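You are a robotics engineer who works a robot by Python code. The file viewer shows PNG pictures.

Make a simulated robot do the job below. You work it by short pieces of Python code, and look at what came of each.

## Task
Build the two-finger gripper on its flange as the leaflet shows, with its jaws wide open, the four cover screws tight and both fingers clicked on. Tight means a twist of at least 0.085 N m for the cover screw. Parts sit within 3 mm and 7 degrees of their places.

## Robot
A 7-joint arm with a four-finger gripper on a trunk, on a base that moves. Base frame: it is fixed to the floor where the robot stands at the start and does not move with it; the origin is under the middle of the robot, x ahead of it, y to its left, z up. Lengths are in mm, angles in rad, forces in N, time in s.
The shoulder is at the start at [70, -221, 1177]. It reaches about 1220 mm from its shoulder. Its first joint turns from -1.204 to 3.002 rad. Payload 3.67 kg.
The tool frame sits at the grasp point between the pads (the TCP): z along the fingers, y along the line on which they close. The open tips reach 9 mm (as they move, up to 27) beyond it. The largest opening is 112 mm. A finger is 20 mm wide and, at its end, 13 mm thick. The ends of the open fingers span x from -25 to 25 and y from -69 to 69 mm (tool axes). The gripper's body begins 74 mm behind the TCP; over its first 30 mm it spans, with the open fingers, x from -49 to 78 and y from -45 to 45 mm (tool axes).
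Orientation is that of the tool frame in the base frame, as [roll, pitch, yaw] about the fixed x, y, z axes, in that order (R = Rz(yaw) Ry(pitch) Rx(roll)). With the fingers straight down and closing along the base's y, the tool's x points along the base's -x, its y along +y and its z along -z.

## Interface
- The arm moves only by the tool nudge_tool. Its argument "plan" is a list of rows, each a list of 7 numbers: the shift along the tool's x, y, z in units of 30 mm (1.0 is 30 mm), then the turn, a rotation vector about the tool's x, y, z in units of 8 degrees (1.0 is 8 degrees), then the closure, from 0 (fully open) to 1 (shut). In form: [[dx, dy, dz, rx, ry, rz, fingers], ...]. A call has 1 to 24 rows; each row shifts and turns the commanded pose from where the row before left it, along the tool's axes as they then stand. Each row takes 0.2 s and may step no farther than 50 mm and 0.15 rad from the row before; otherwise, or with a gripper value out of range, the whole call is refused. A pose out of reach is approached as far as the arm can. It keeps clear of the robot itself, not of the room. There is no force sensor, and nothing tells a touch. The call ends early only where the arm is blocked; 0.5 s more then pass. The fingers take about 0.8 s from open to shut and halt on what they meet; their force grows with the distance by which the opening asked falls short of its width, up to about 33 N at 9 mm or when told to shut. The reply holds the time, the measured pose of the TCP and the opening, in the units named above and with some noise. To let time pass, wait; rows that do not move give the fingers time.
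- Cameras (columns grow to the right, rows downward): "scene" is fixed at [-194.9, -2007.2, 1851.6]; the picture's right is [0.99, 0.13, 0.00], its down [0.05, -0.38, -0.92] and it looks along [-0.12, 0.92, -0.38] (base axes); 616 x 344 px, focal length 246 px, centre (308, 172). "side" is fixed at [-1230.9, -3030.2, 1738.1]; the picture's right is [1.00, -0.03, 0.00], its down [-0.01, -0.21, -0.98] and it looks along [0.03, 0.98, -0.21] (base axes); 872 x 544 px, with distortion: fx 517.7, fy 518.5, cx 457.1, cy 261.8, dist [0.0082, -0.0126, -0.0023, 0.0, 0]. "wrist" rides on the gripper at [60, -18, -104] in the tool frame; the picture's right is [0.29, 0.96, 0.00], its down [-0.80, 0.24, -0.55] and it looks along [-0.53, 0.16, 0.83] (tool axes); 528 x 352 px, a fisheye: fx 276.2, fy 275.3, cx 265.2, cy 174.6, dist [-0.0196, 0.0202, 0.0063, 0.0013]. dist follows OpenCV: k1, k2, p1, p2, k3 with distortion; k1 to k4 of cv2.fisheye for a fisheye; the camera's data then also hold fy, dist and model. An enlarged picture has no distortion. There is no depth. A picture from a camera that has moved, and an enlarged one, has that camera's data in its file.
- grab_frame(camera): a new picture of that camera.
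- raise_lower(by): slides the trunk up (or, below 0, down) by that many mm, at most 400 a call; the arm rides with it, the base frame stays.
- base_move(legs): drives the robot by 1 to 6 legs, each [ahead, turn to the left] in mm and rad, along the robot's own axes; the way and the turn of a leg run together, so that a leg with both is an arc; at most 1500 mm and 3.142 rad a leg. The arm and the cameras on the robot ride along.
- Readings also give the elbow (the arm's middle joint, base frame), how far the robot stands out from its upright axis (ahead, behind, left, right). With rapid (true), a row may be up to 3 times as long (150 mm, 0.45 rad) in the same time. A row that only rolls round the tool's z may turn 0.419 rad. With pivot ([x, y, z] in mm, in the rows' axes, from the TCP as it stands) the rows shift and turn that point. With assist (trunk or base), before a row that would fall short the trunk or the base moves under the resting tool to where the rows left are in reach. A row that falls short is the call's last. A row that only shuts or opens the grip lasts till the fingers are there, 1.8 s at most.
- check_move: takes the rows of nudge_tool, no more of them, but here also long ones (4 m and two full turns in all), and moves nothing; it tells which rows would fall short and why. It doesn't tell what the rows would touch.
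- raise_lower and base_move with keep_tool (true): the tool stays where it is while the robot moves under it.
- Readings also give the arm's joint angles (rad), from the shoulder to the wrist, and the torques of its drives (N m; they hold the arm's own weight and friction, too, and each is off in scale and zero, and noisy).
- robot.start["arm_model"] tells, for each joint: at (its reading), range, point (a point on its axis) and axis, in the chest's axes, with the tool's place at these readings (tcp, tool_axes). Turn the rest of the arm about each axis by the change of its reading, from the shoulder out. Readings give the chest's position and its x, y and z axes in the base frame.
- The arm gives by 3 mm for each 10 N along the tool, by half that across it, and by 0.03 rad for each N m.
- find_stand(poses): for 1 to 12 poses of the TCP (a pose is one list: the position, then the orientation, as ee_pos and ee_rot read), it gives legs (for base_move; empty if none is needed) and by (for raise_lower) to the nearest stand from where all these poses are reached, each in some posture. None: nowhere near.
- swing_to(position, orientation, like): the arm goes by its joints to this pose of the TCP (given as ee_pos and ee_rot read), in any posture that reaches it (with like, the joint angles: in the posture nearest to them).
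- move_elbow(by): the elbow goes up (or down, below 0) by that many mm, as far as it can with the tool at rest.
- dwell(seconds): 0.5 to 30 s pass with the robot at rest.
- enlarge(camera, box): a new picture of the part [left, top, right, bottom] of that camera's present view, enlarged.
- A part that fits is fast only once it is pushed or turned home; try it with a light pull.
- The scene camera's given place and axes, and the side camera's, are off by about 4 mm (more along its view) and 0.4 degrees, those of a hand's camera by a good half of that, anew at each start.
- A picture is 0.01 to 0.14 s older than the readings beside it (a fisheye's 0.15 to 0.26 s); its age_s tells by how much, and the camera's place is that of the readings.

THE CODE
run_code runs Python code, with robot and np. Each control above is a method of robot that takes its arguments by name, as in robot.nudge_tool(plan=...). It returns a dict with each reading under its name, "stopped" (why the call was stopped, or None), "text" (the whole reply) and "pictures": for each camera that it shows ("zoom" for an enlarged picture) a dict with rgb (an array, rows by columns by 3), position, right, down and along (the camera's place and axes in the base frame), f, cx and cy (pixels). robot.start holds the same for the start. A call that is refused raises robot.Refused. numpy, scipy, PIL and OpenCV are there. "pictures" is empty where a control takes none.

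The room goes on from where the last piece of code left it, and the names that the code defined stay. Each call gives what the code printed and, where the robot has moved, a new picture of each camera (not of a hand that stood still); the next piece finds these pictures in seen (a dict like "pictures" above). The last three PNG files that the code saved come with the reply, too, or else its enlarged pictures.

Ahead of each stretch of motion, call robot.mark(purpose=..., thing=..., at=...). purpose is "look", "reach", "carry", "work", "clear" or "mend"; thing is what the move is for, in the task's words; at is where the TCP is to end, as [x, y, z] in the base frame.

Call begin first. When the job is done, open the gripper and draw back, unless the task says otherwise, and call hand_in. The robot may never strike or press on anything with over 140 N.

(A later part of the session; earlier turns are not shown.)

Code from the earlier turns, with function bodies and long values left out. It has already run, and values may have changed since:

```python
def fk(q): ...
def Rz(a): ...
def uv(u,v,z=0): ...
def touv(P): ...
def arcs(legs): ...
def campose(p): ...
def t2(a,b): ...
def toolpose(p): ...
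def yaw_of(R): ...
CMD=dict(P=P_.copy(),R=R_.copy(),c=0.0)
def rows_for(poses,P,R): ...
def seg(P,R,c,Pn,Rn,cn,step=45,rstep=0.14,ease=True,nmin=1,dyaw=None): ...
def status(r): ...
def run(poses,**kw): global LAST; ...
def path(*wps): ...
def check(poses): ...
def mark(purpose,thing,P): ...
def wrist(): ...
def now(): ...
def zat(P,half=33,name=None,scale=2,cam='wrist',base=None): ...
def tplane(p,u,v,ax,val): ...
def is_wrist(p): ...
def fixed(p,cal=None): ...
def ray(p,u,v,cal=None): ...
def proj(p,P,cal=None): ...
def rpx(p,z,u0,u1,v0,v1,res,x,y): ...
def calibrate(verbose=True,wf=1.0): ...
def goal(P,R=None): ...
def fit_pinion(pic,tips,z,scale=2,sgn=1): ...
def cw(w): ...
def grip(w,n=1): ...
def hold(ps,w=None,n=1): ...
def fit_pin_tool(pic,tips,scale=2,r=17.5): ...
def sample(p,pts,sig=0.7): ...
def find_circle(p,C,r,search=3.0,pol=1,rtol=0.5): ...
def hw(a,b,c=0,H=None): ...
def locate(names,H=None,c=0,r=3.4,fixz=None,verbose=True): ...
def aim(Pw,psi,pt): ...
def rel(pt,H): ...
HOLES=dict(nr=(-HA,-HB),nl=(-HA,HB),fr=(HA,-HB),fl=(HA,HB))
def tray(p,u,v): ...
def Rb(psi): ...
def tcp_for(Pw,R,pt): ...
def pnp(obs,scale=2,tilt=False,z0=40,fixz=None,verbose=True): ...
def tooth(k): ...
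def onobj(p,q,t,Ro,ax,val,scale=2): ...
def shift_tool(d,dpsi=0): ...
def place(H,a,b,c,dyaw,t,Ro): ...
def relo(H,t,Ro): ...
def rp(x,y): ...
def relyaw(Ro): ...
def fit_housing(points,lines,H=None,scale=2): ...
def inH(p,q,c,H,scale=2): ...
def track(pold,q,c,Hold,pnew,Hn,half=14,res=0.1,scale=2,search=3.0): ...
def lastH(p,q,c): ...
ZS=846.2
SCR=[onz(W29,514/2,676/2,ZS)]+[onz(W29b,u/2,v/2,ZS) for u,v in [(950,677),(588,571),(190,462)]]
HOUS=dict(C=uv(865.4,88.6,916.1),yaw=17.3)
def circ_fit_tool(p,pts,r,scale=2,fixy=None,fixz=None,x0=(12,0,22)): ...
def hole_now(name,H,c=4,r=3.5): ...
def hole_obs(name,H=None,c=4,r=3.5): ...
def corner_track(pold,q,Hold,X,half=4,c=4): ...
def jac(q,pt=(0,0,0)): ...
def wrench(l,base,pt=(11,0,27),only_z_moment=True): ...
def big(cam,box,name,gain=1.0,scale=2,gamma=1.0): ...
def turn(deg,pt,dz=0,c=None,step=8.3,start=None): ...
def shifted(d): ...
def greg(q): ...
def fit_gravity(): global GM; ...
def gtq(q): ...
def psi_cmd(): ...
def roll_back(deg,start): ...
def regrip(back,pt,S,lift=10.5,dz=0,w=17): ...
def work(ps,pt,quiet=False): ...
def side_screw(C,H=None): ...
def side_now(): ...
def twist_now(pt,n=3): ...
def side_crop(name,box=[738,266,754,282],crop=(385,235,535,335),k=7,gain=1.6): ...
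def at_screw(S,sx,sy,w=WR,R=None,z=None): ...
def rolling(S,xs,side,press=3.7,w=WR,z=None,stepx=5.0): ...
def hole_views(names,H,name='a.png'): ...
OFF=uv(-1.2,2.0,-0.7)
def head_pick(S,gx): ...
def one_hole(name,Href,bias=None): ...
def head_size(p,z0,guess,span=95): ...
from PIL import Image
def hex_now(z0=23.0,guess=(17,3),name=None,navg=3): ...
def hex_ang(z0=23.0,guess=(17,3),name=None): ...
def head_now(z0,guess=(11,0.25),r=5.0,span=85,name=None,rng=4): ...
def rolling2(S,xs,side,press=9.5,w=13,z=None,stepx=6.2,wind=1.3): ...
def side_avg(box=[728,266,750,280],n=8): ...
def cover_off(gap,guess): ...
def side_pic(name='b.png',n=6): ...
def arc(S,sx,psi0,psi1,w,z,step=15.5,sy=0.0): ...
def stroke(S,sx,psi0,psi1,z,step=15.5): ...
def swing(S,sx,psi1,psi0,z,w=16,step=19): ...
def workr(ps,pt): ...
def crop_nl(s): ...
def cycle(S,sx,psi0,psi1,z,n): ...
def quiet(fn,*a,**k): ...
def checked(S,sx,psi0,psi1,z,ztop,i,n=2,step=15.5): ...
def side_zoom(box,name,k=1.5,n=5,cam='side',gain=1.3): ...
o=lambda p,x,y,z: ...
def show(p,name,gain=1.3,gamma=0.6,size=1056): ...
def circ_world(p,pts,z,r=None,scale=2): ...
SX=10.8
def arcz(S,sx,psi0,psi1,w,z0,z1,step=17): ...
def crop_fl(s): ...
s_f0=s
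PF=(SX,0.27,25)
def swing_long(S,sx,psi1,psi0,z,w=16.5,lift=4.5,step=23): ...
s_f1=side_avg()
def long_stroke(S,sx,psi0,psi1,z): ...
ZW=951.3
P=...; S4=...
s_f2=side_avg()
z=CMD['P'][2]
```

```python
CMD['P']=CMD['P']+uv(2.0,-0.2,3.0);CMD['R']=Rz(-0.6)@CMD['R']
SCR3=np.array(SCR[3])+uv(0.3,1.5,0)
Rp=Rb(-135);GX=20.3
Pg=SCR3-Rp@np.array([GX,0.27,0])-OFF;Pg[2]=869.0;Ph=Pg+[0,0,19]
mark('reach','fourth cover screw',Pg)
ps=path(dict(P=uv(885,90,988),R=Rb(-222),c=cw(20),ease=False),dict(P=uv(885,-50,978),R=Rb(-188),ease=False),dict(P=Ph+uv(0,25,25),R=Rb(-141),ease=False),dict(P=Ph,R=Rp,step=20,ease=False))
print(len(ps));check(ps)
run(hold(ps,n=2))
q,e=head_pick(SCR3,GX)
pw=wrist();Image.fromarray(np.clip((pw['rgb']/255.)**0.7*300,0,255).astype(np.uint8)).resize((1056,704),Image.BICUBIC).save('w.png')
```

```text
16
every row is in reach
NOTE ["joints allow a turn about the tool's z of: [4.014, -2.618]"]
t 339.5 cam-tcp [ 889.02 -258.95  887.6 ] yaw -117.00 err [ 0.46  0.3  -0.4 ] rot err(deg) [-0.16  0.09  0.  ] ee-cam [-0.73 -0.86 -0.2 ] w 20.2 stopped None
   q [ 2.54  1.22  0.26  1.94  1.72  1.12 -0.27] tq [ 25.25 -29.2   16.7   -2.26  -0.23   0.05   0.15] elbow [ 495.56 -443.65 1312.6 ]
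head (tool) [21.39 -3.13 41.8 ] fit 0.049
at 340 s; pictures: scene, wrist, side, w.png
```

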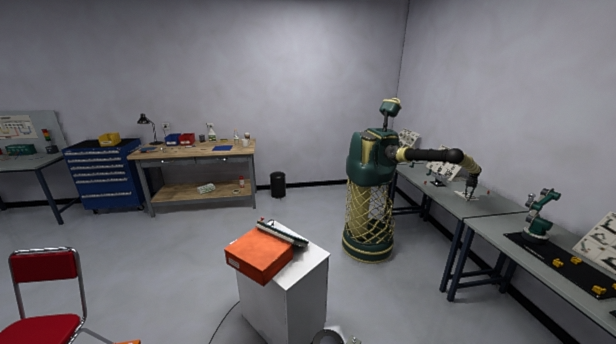

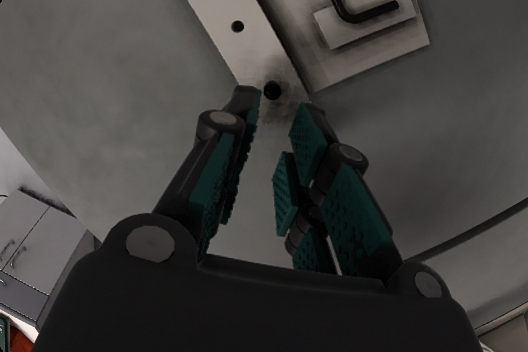

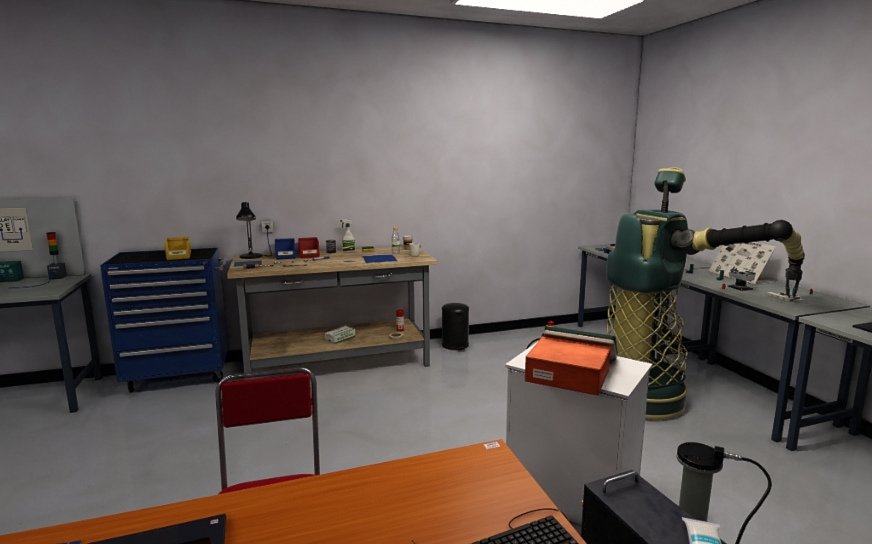

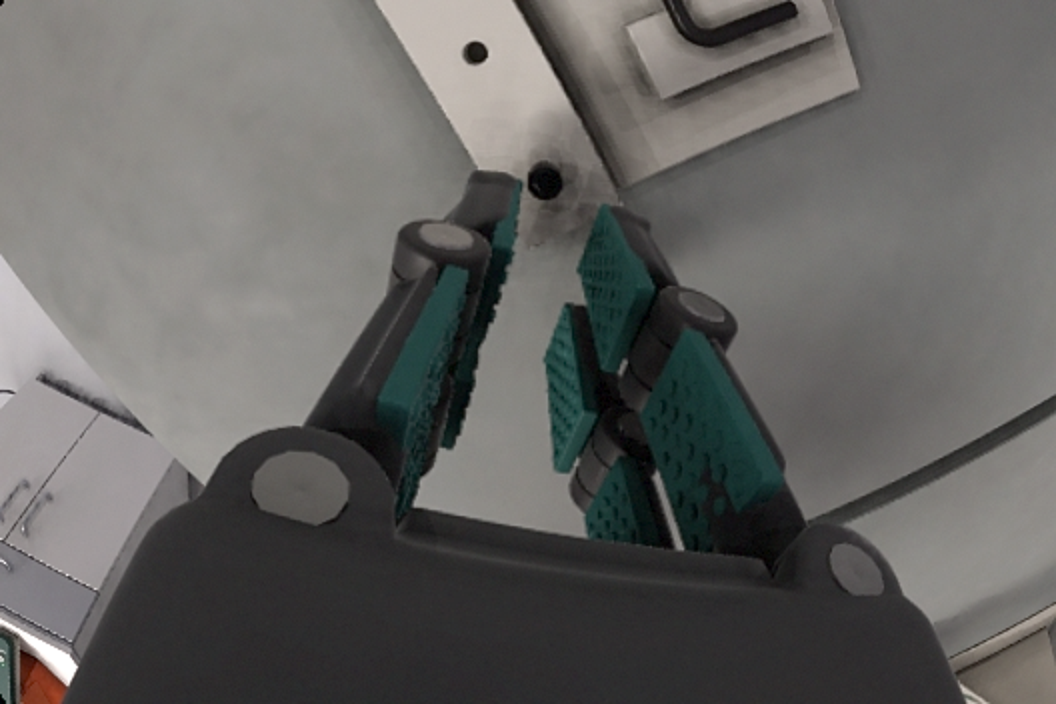

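```python
KP3=big('wrist',[300,0,440,100],'k1.png',gain=1.6,gamma=0.6);KW3=wrist();P,R=now();KS3=touv(P+R@q);print(KS3)
d=CMD['R']@np.array([q[0]-GX,q[1]-0.27,0])
Pg=CMD['P']+d;Pg[2]=868.8
ps=path(dict(P=CMD['P']+d+[0,0,-6],ease=False),dict(P=Pg,step=8,ease=False))
quiet(run,hold(hold(ps),0));P,R=now();print('head top in hand',P[2]-ZS)
mark('carry','fourth cover screw',hw(24,-61,34,HOUS))
quiet(run,hold(path(dict(P=CMD['P']+[0,0,24],step=10,ease=False))))
p=zat(CMD['P']+CMD['R']@np.array([GX,0,28]),33);show(p,'h.png',1.5,0.5)
```

```text
[ 901.87 -241.73  845.74]
t 341.0 cam-tcp [ 885.63 -255.06  867.74] yaw -117.09 err [-1.31  1.02 -1.06] rot err(deg) [-0.06  0.14 -0.09] ee-cam [ 0.32  0.01 -0.54] w 9.6 stopped None
head top in hand 21.53503800546332
t 341.9 cam-tcp [ 887.42 -254.32  891.8 ] yaw -117.04 err [ 0.48  1.76 -1.  ] rot err(deg) [-0.03 -0.06 -0.04] ee-cam [-1.27 -2.06 -0.4 ] w 9.6 stopped None
at 342 s; pictures: scene, wrist, side, k1.png, h.png
```

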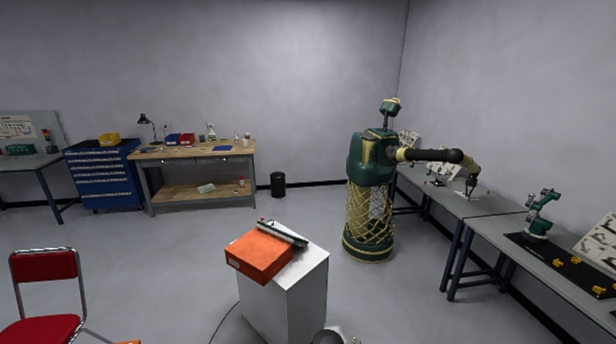

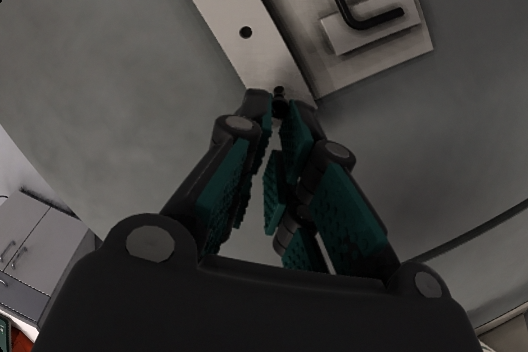

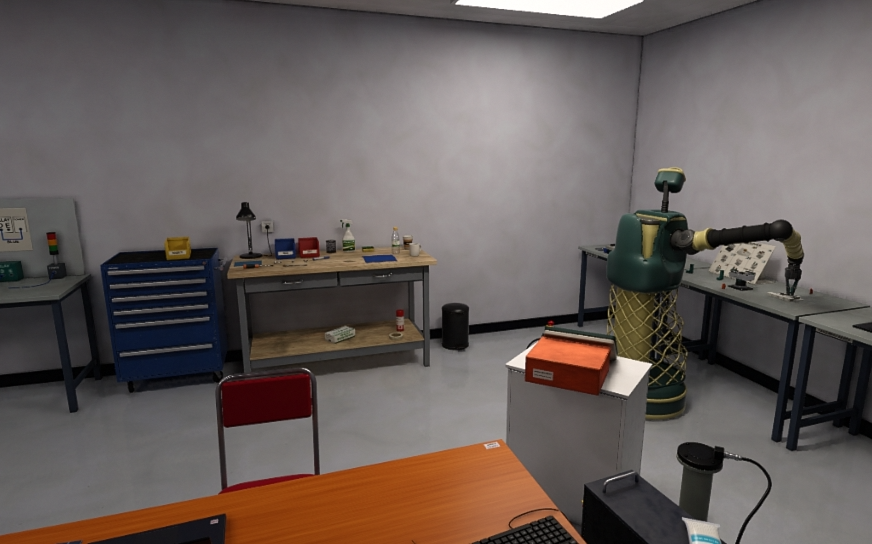

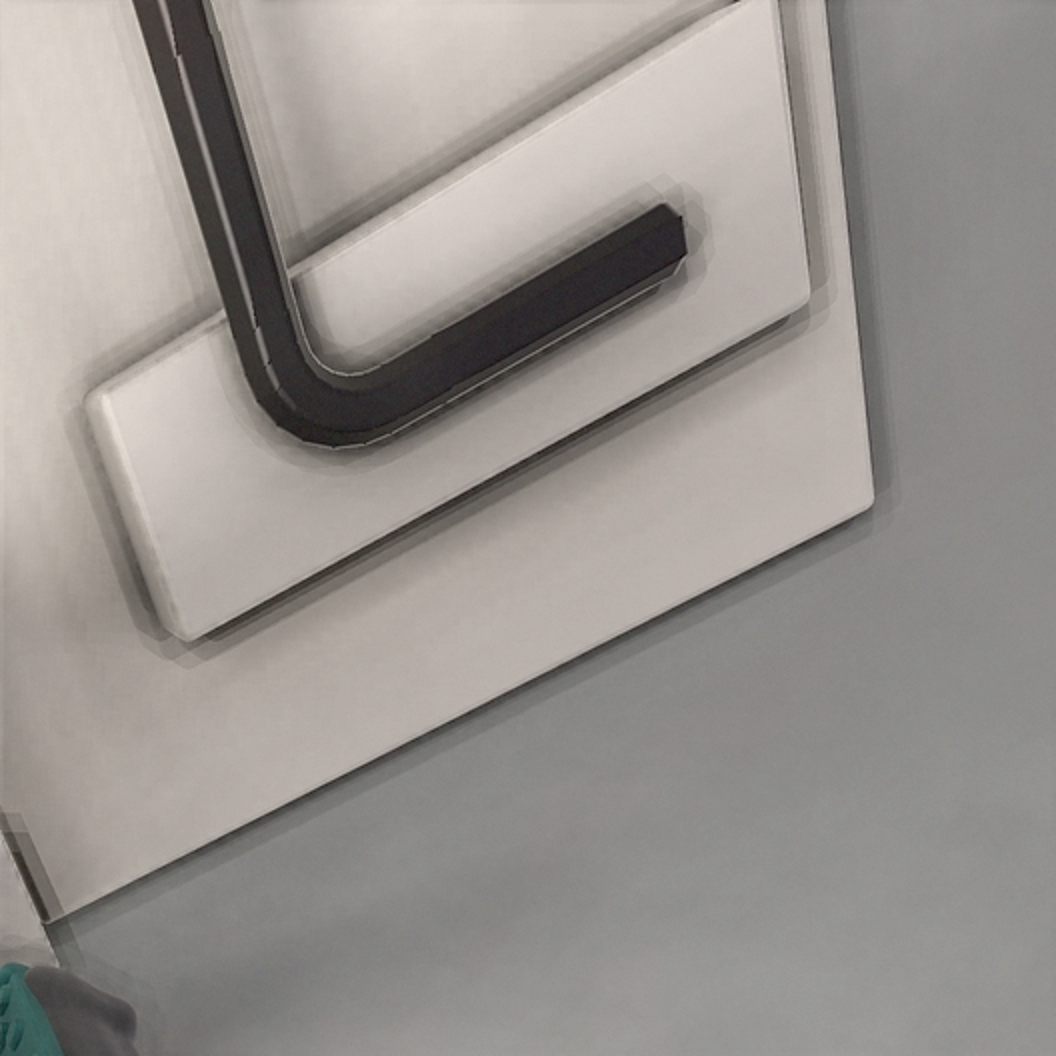

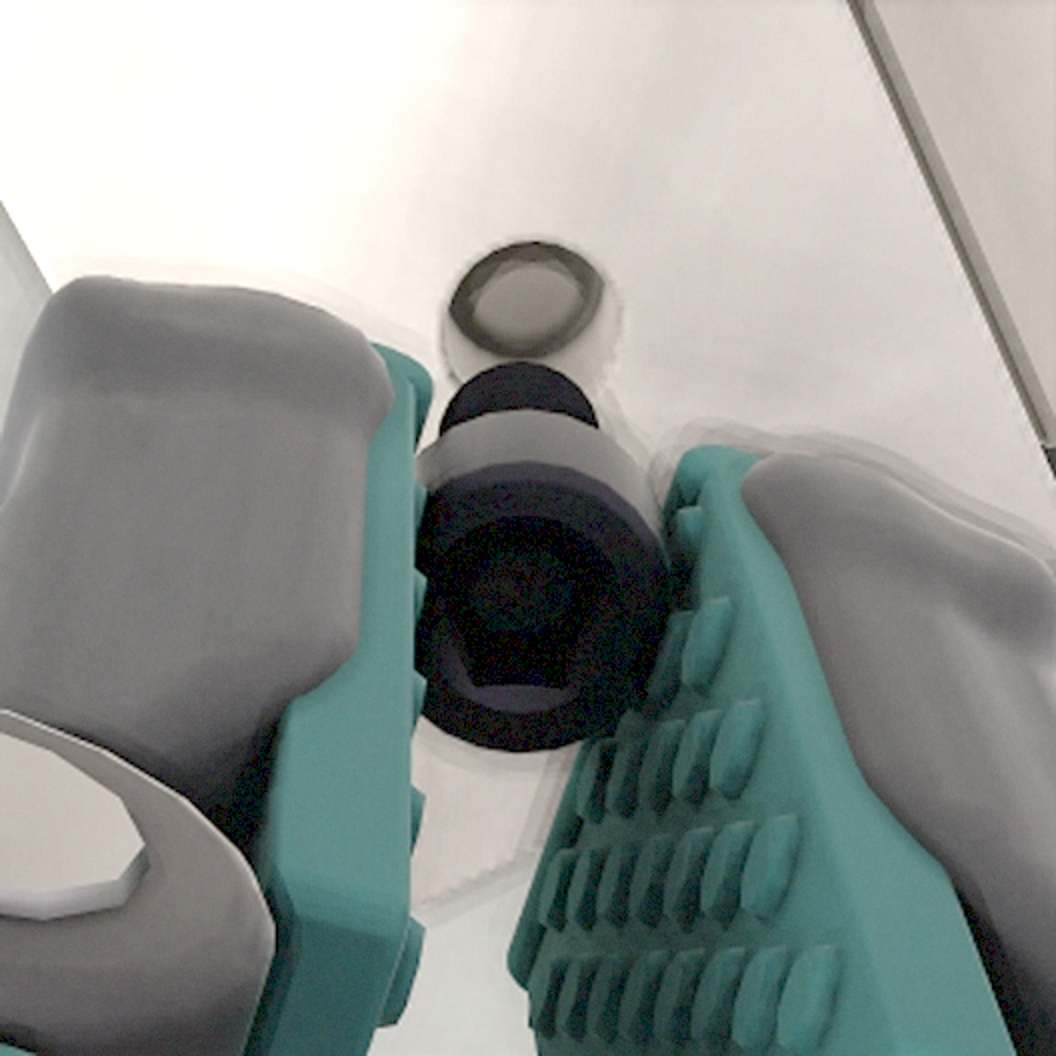

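```python
h=circ_fit_tool(p,[(428,720),(470,743),(520,752),(580,742),(440,488),(480,468),(530,461),(590,474),(640,515),(665,565)],5,fixz=22.2,x0=(20,0,22));print(h)
tp=circ_fit_tool(p,[(441,432),(455,396),(485,371),(520,362),(560,373),(588,398),(599,428)],3,fixz=39.4,x0=(20,0,39));print(tp)
TIP=np.array([tp[0][0],tp[0][1],39.8]);SX=float(h[0][0])
Rn=Rb(-46)
Pt=tcp_for(hw(24,-61,4+12,HOUS),Rn,TIP)-OFF
ps=path(dict(P=uv(890,-205,945),R=Rb(-115),ease=False),dict(P=uv(897,-80,986),R=Rb(-75),ease=False),dict(P=Pt+uv(0,-15,10),R=Rb(-52),ease=False),dict(P=Pt,R=Rn,step=12,ease=False))
print(len(ps));check(ps)
quiet(run,hold(ps,n=2))
pw=wrist();P,R=now()
pf=zat(hw(24,-61,4,HOUS),30,base=pw);show(pf,'h.png')
```

```text
(array([18.78,  0.41, 22.2 ]), array([-0.08, -0.05, -0.01,  0.09, -0.02,  0.01,  0.01,  0.02, -0.05, -0.09,  0.  ]))
(array([19.02,  1.08, 39.4 ]), array([-0.06,  0.  ,  0.01,  0.03, -0.02, -0.01, -0.03,  0.  ]))
13
every row is in reach
t 345.4 cam-tcp [901.21  11.47 970.82] yaw -28.01 err [-1.08  0.59 -1.78] rot err(deg) [ 0.06 -0.15 -0.01] ee-cam [-2.02 -0.19  0.68] w 9.6 stopped None
at 345 s; pictures: scene, wrist, side, h.png
```

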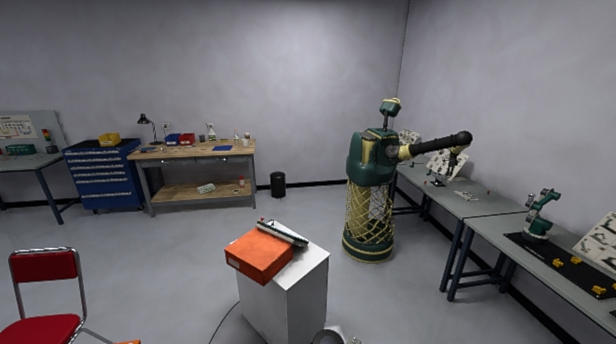

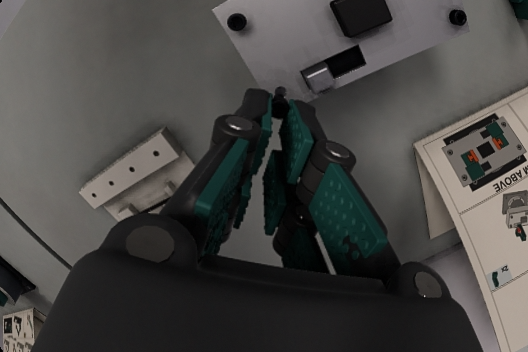

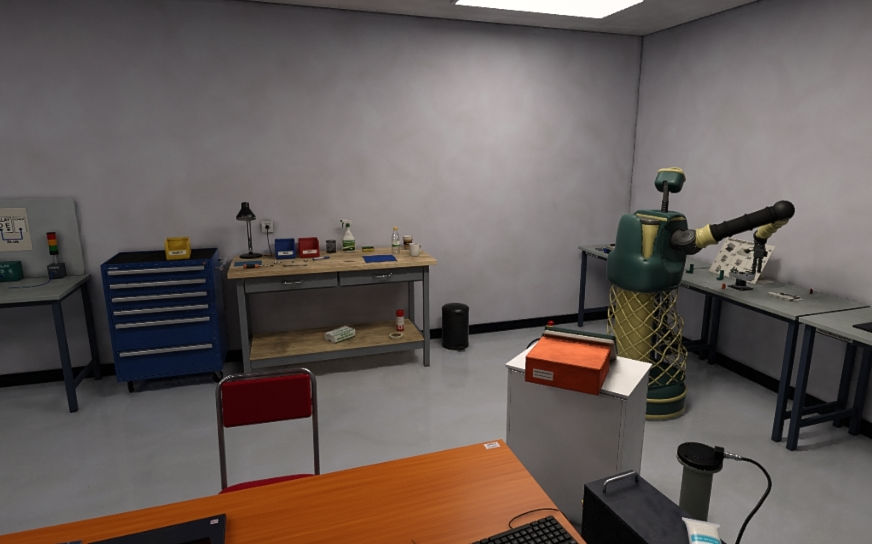

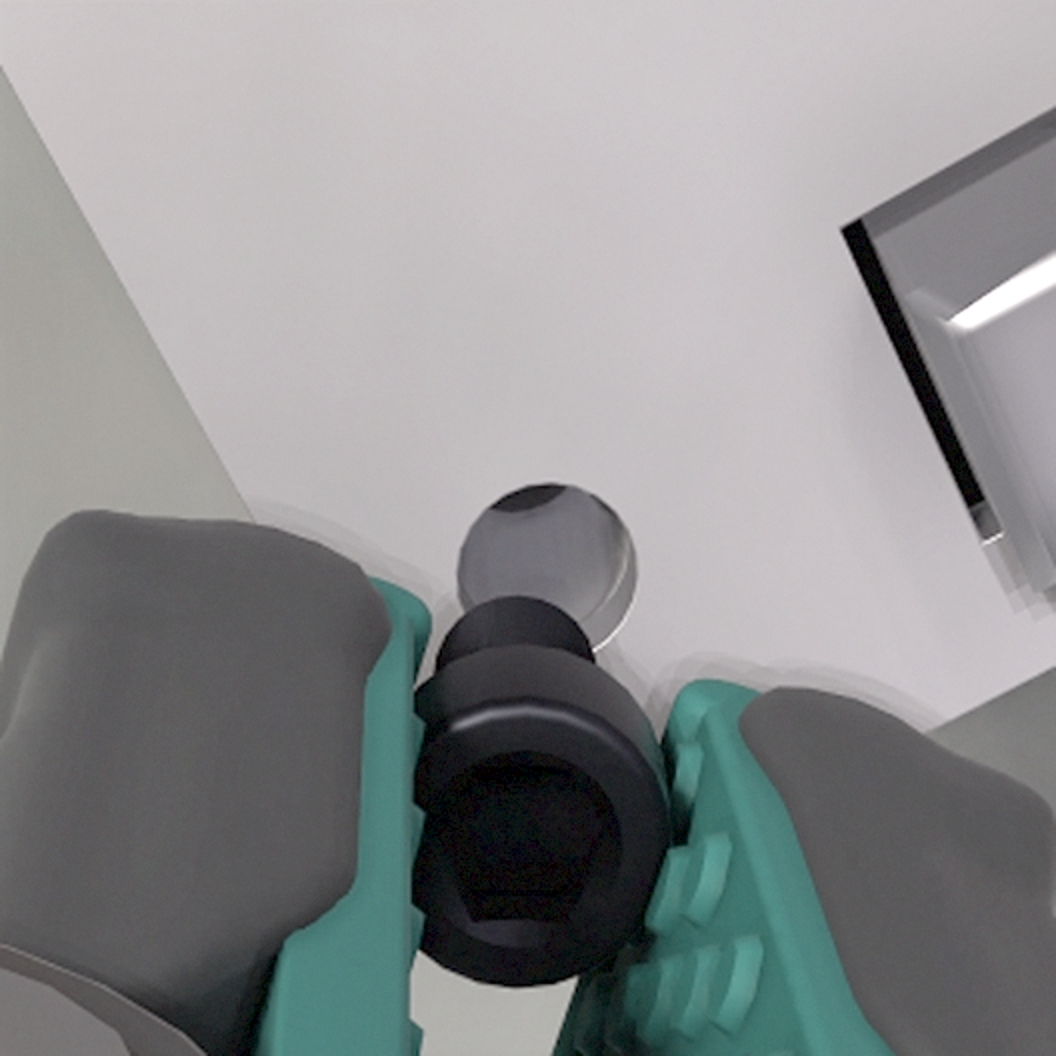

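```python
Cf=circ_world(pf,[(464,605),(458,565),(470,528),(500,497),(550,483),(600,497),(628,533),(637,580),(625,622),(600,648)],920.1)
hs={}
for n_,zt in (('nr',926.4),('fl',925.6)):
    Sn=hw(*HOLES[n_],9.5,HOUS);qn,e=head_now(P[2]-zt,(R.T@(Sn-P))[:2]);hs[n_]=P+R@qn;print(n_,touv(hs[n_]))
T1=hs['nr']+Rz(17.3)@np.array([48,0,0]);T2=hs['fl']+Rz(17.3)@np.array([0,-122,0]);print(touv(T1),touv(T2))
Tf=0.75*T1+0.25*T2;DT=0.45*(Tf-Cf);DT[2]=0;print(touv(DT))
w=aim(Cf+DT+[0,0,2.0],yaw_of(R)-5,TIP)
quiet(run,hold(path(dict(P=w['P']+[0,0,4],R=w['R'],ease=False),dict(P=w['P'],ease=False)),n=2))
pw=wrist();P,R=now();pf=zat(P+R@TIP,22,base=pw);show(pf,'h.png');print('tip',touv(P+R@TIP))
```

```text
[889.35  27.67 920.1 ] r 3.5520171441274697 res 0.09
head (tool) [ 53.25 -31.66  44.42] fit 0.05
nr [841.58  27.84 926.25]
head (tool) [106.62  89.4   45.22] fit 0.068
fl [891.6  150.31 925.71]
[889.57  27.25 926.25] [890.11  28.32 925.71]
[ 0.16 -0.07  0.  ]
t 346.3 cam-tcp [900.27  12.62 962.77] yaw -32.76 err [-1.34  1.11 -0.93] rot err(deg) [-0.05 -0.05  0.24] ee-cam [-0.26 -0.13  0.53] w 9.6 stopped None
tip [889.11  28.   922.95]
at 346 s; pictures: scene, wrist, side, h.png
```

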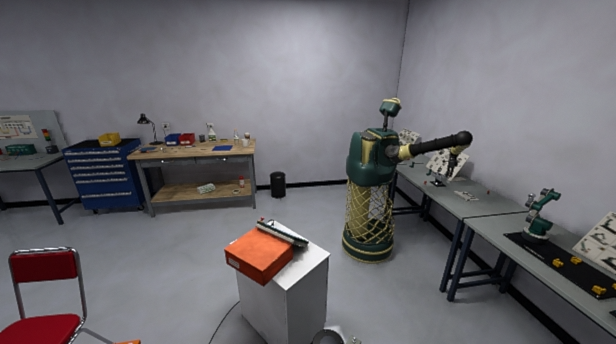

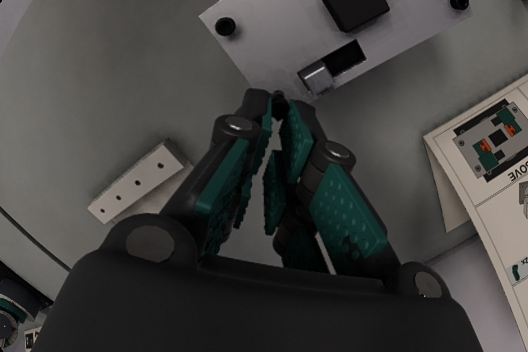

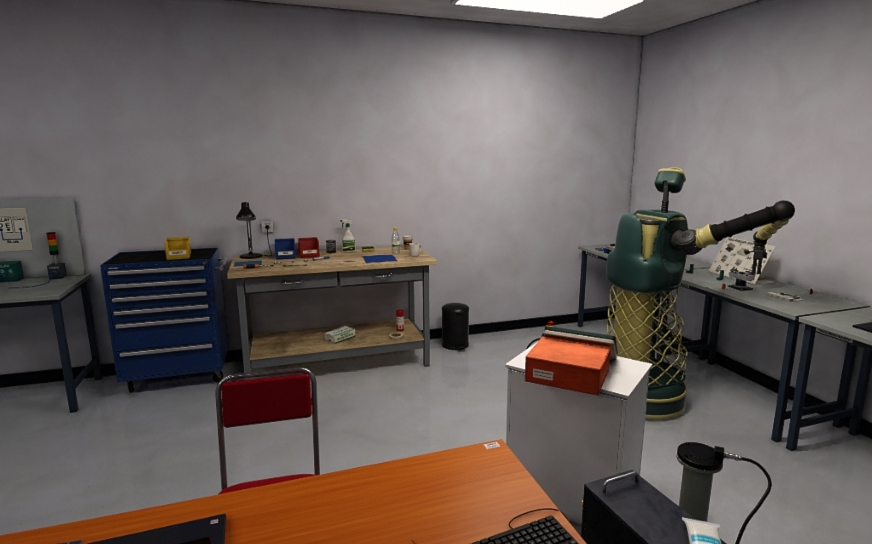

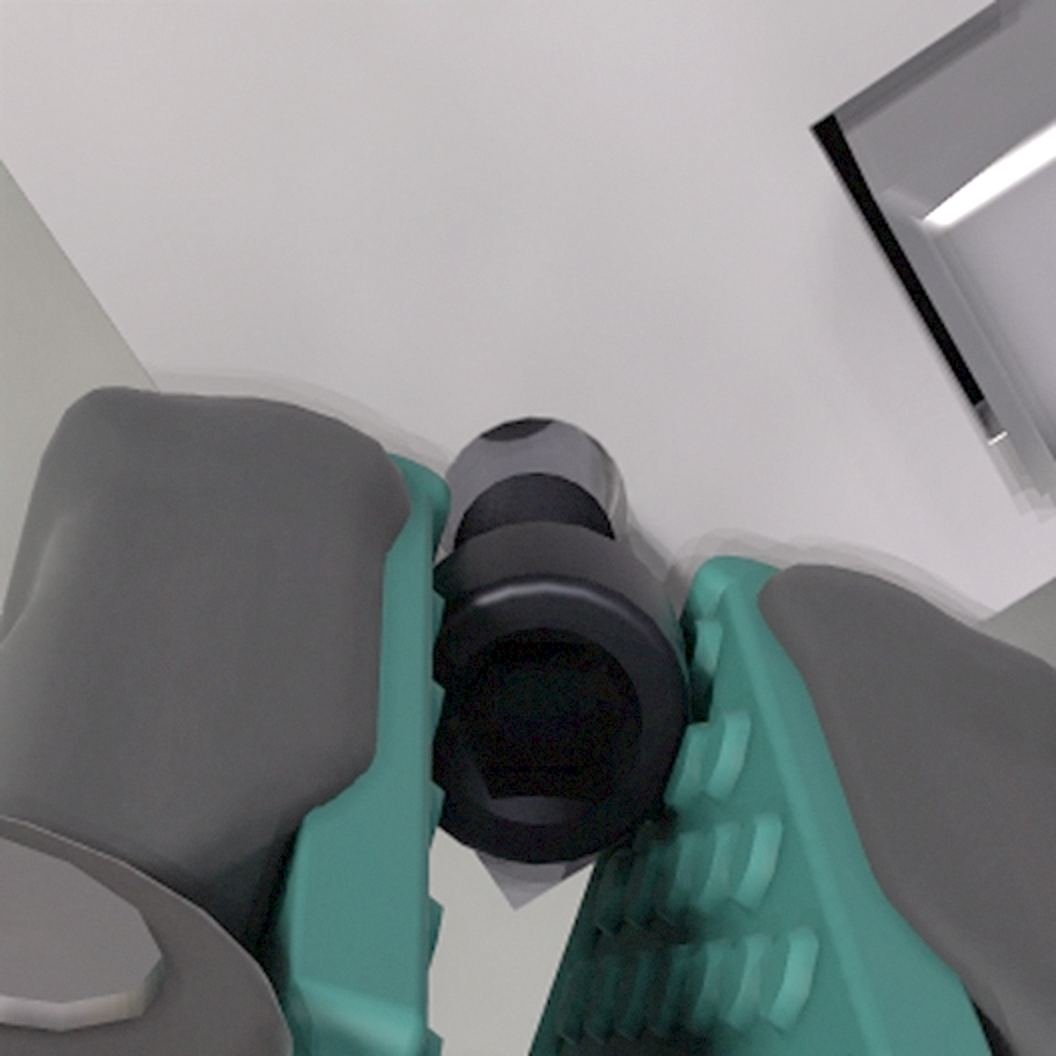

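```python
T=P+R@TIP
Cf=circ_world(pf,[(446,470),(465,446),(495,425),(537,417),(580,429),(612,458),(627,500)],T[2]-2.5,3.5)
d=Cf+DT-T;d[2]=0;print(touv(d))
P0=CMD['P']+d;z=CMD['P'][2]
dy=CMD['R']@np.array([0.1,0.35,0])
ps=[(np.r_[P0[:2],z-0.3],CMD['R'],1.0),(np.r_[P0[:2],z-2.8],CMD['R'],1.0),(np.r_[P0[:2],z-5.5],CMD['R'],1.0)]+[(np.r_[(P0+dy)[:2],zz],CMD['R'],1.0) for zz in (z-8.5,z-11)]
F,M=quiet(work,hold(ps),TIP)
if F[2]>-2.5 and np.hypot(F[0],F[1])<4: F,M=quiet(work,hold([shifted(np.array([0,0,-2.0]))]),TIP)
s=side_pic()
```

```text
[888.44  28.36 920.45] r 3.5 res 0.07
[-0.51  0.29  0.  ]
t 347.5 cam-tcp [900.34  13.57 954.64] yaw -32.60 err [-0.97  1.47  1.94] rot err(deg) [0.23 0.02 0.4 ] ee-cam [1.24 1.15 0.96] w 9.6 stopped None
   force [ 0.14  0.39 -7.31] twist -0.028
at 348 s; pictures: scene, wrist, side, b.png
```

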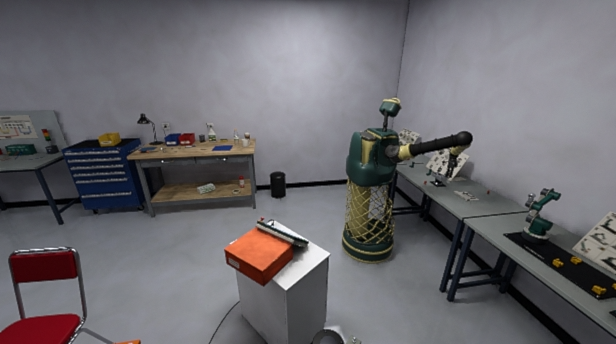

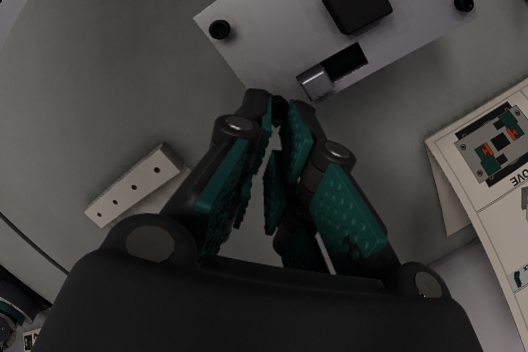

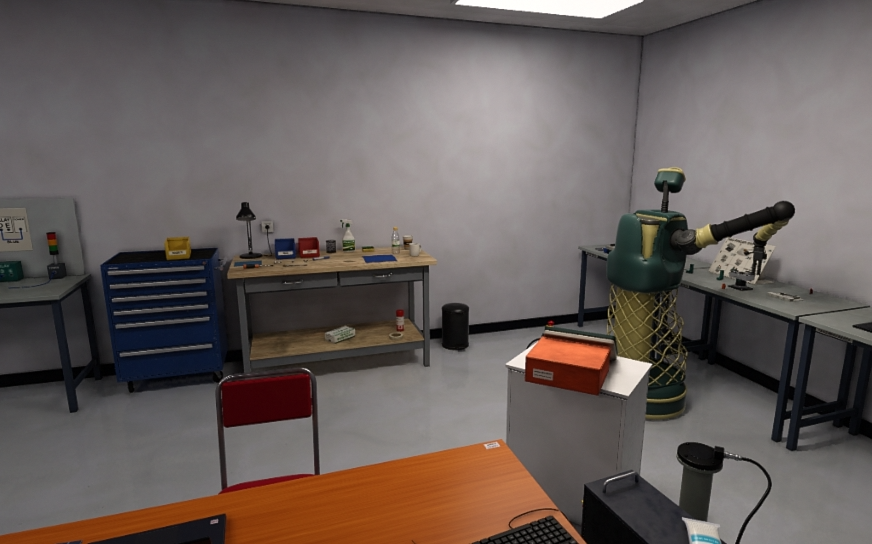

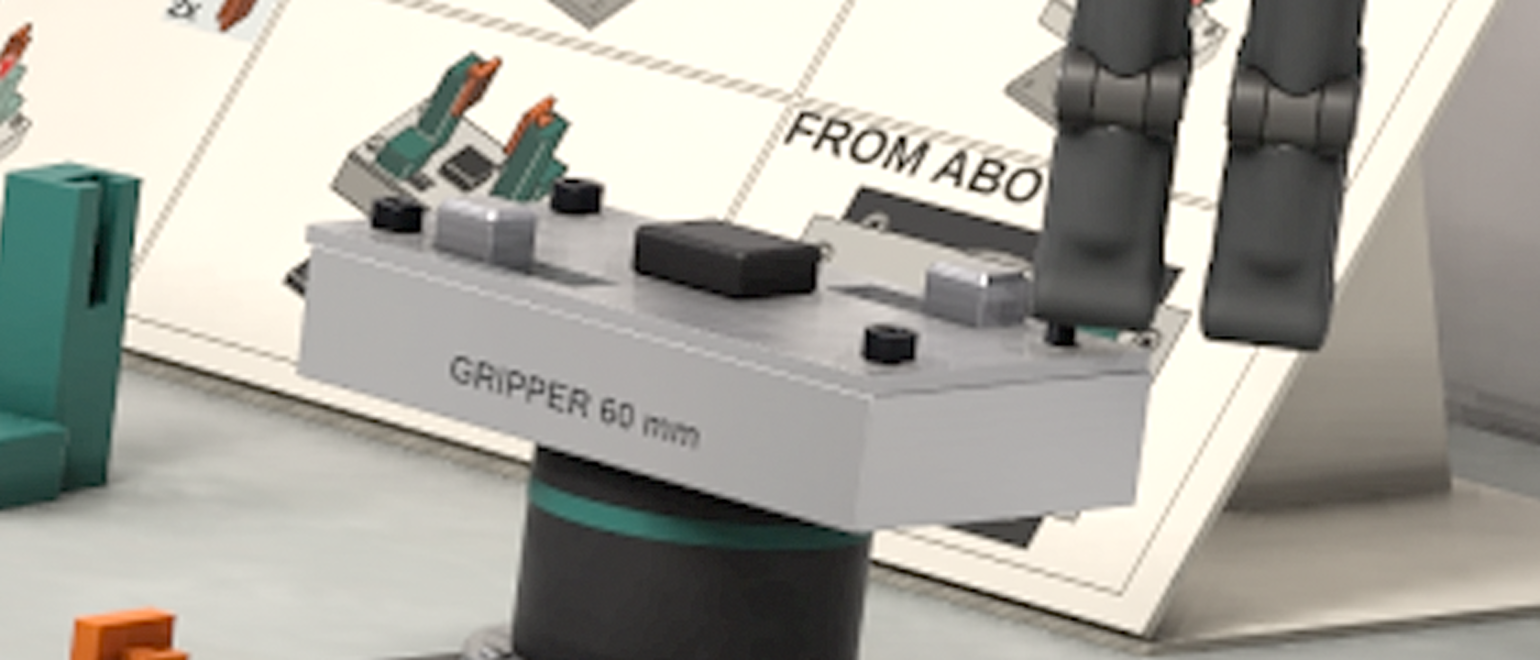

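```python
ps=[shifted(uv(0.3,-0.4,1.8)),shifted(uv(0.8,-1.0,1.6))]
F,M=quiet(work,hold(ps),TIP)
F,M=quiet(work,hold([shifted(np.array([0,0,-2.0]))]),TIP)
s=side_pic()
```

```text
t 348.2 cam-tcp [901.1   13.51 956.35] yaw -32.75 err [-1.01  2.42  2.05] rot err(deg) [0.33 0.06 0.25] ee-cam [ 0.32  0.41 -1.25] w 9.6 stopped None
   force [ 1.24 -0.92 -5.65] twist -0.025
t 348.7 cam-tcp [901.18  13.49 956.2 ] yaw -32.76 err [-0.93  2.39  3.9 ] rot err(deg) [0.31 0.01 0.24] ee-cam [ 0.24  0.44 -1.1 ] w 9.6 stopped None
   force [  0.3    1.21 -10.66] twist -0.010
at 349 s; pictures: scene, wrist, side, b.png
```

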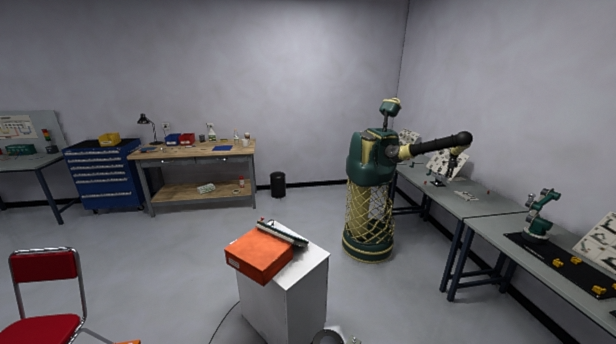

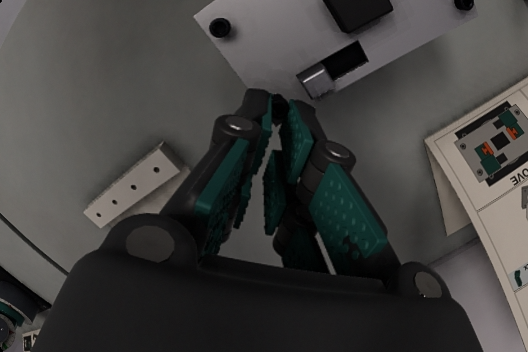

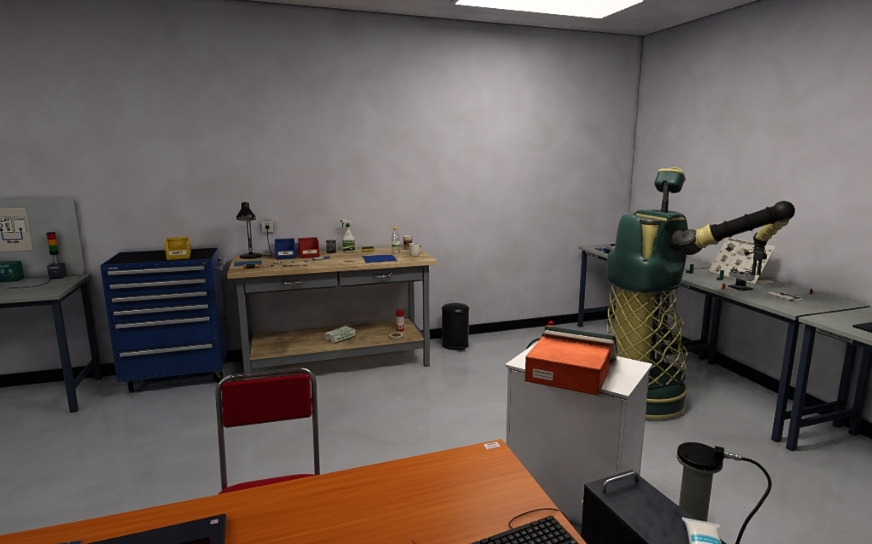

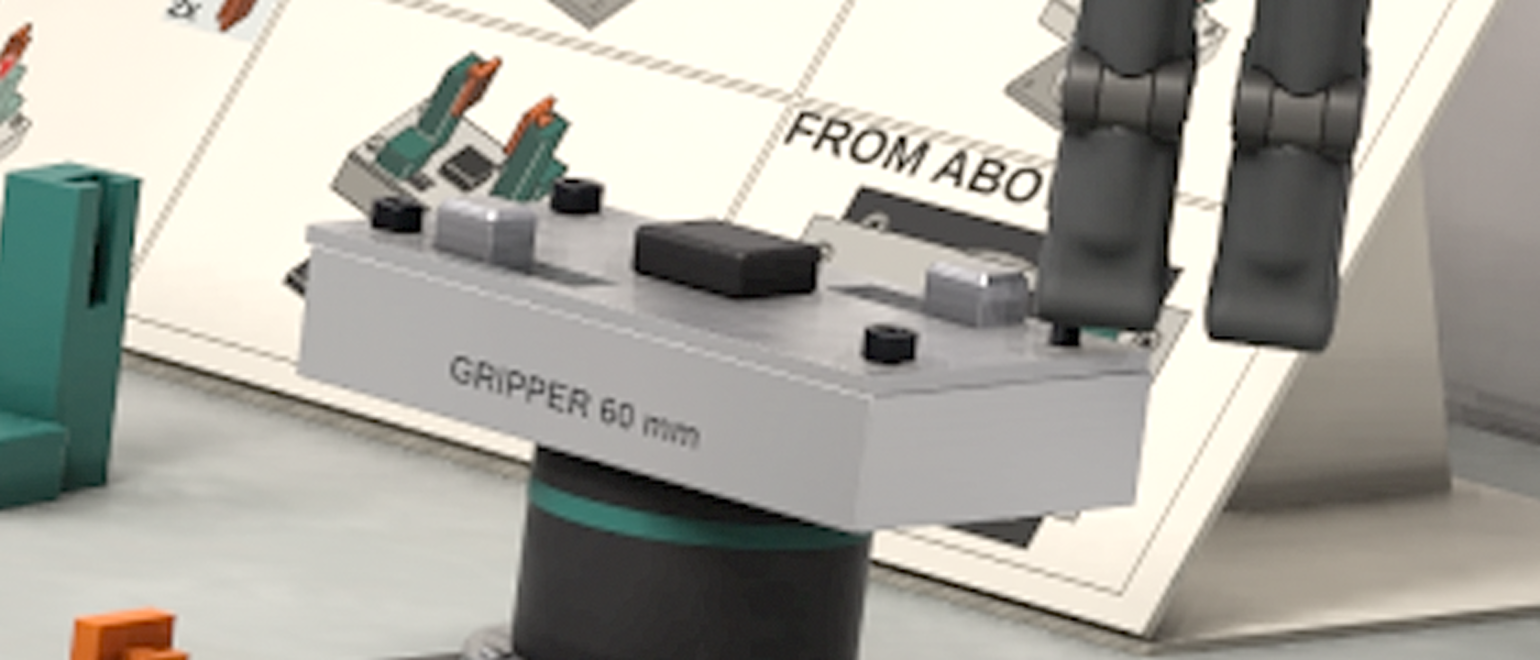

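```python
F,M=quiet(work,hold([shifted(np.array([0,0,2.5])),shifted(np.array([0,0,4.7]))],n=2),TIP)
pw=wrist();P,R=now()
p=zat(P+R@np.array([SX,0,28]),33,base=pw);show(p,'h.png',1.5,0.5)
def head_ray(n_,zt):
    P,R=now();Sn=hw(*HOLES[n_],9.5,HOUS);qn,e=head_now(P[2]-zt,(R.T@(Sn-P))[:2]);return qn
qa=head_ray('nr',926.4);qb=head_ray('fl',925.6)
cam=R.T@(fixed(pw)['position']-P);print(cam)
for dz in (-2,-1,0,1):
    A=cam+(qa-cam)*(1+dz/(qa[2]-cam[2]));B=cam+(qb-cam)*(1+dz/(qb[2]-cam[2]))
    v=(B-A)[:2];L=np.linalg.norm(v);e1=v/L
    # in the tool frame (z down) a turn that is anticlockwise from above is negative
    th=np.arctan2(122,48);c,s_=np.cos(th),np.sin(th);ea=np.array([c*e1[0]-s_*e1[1],s_*e1[0]+c*e1[1]])
    print(dz,round(L,2),'thread in tool',A[:2]+48*ea,'housing top at tool z',qa[2]+dz+10.3)
```

```text
t 349.6 cam-tcp [901.52  13.13 956.12] yaw -32.80 err [-0.59  2.03 -0.88] rot err(deg) [ 0.01 -0.03  0.2 ] ee-cam [-0.91 -0.41  0.18] w 9.6 stopped None
   force [ 0.28 -0.24  0.07] twist 0.007
head (tool) [ 50.09 -37.43  29.72] fit 0.047
head (tool) [113.39  79.05  30.53] fit 0.063
[  60.98  -19.47 -104.2 ]
-2 130.6 thread in tool [19.4 -0.4] housing top at tool z 38.024577542334626
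-1 131.59 thread in tool [19.31 -0.53] housing top at tool z 39.024577542334626
0 132.57 thread in tool [19.23 -0.67] housing top at tool z 40.024577542334626
1 133.56 thread in tool [19.15 -0.8 ] housing top at tool z 41.024577542334626
at 350 s; pictures: scene, wrist, side, h.png
```

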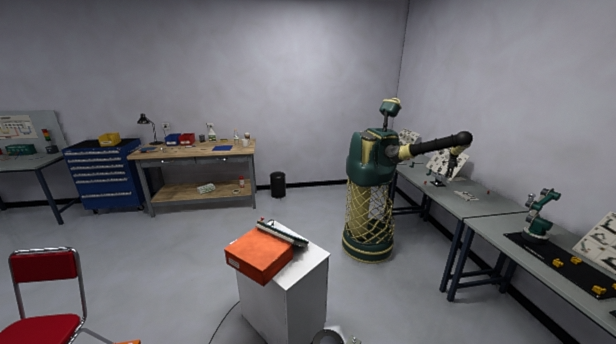

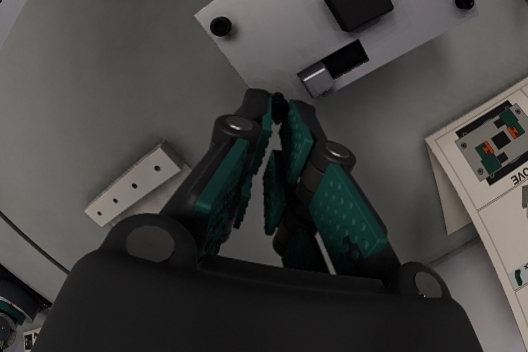

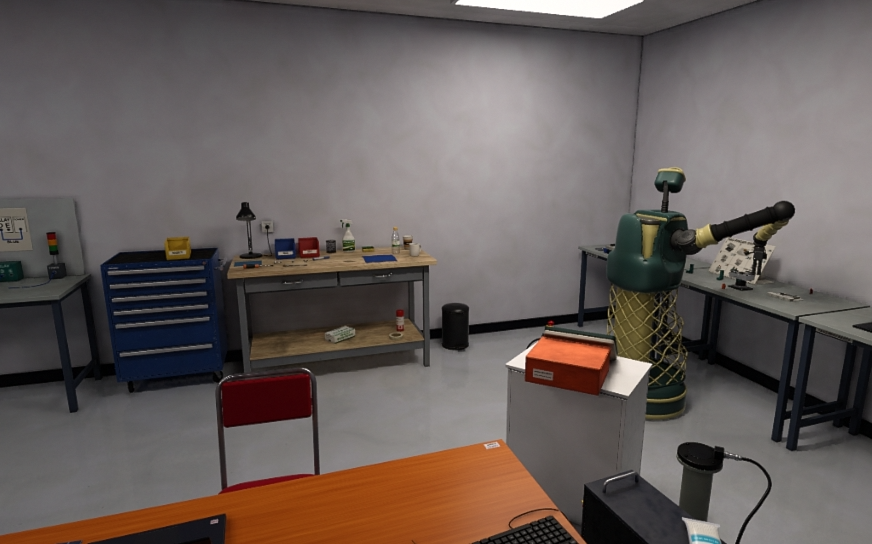

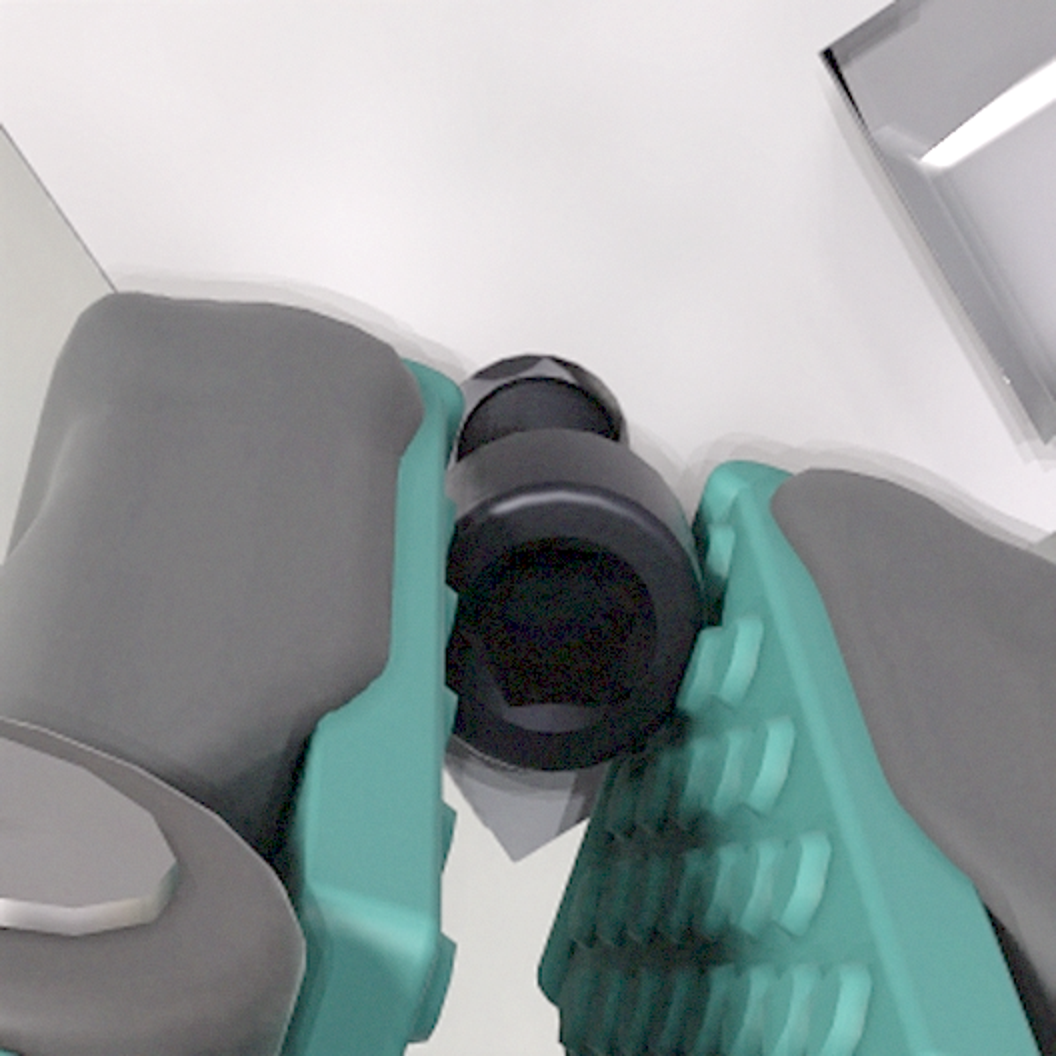

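```python
tp=circ_fit_tool(p,[(458,452),(470,415),(500,387),(540,377),(580,388),(605,412),(616,436)],3,fixz=39.2,x0=(20,0,39));print(tp)
d=CMD['R']@np.array([19.3-tp[0][0],(-0.45-tp[0][1])*0.95,0]);print(touv(d))
ps=[shifted(d),shifted(d),shifted(d+[0,0,-1.5]),shifted(d+[0,0,-3.0])]
F,M=quiet(work,hold(ps),TIP)
if F[2]>-2.5: F,M=quiet(work,hold([shifted(np.array([0,0,-2.0]))]),TIP)
qa=head_ray('nr',926.4);qb=head_ray('fl',925.6)
s=side_pic()
```

```text
(array([18.99,  0.61, 39.2 ]), array([-0.05, -0.  ,  0.02,  0.01, -0.  , -0.03, -0.02,  0.  ]))
[-0.97 -0.39  0.  ]
t 351.0 cam-tcp [900.71  11.48 952.63] yaw -32.79 err [-0.42  0.78 -1.37] rot err(deg) [ 0.04 -0.07  0.21] ee-cam [-0.54  0.54  1.67] w 9.6 stopped None
   force [ 0.59  0.15 -0.66] twist 0.008
t 351.8 cam-tcp [900.75  12.06 951.11] yaw -32.83 err [-0.38  1.36 -0.89] rot err(deg) [ 0.07 -0.17  0.17] ee-cam [-0.22 -0.26  0.09] w 9.6 stopped None
   force [-1.09  0.01 -0.46] twist -0.005
head (tool) [ 50.35 -36.85  24.71] fit 0.051
head (tool) [113.5   79.34  25.52] fit 0.064
at 352 s; pictures: scene, wrist, side, b.png
```

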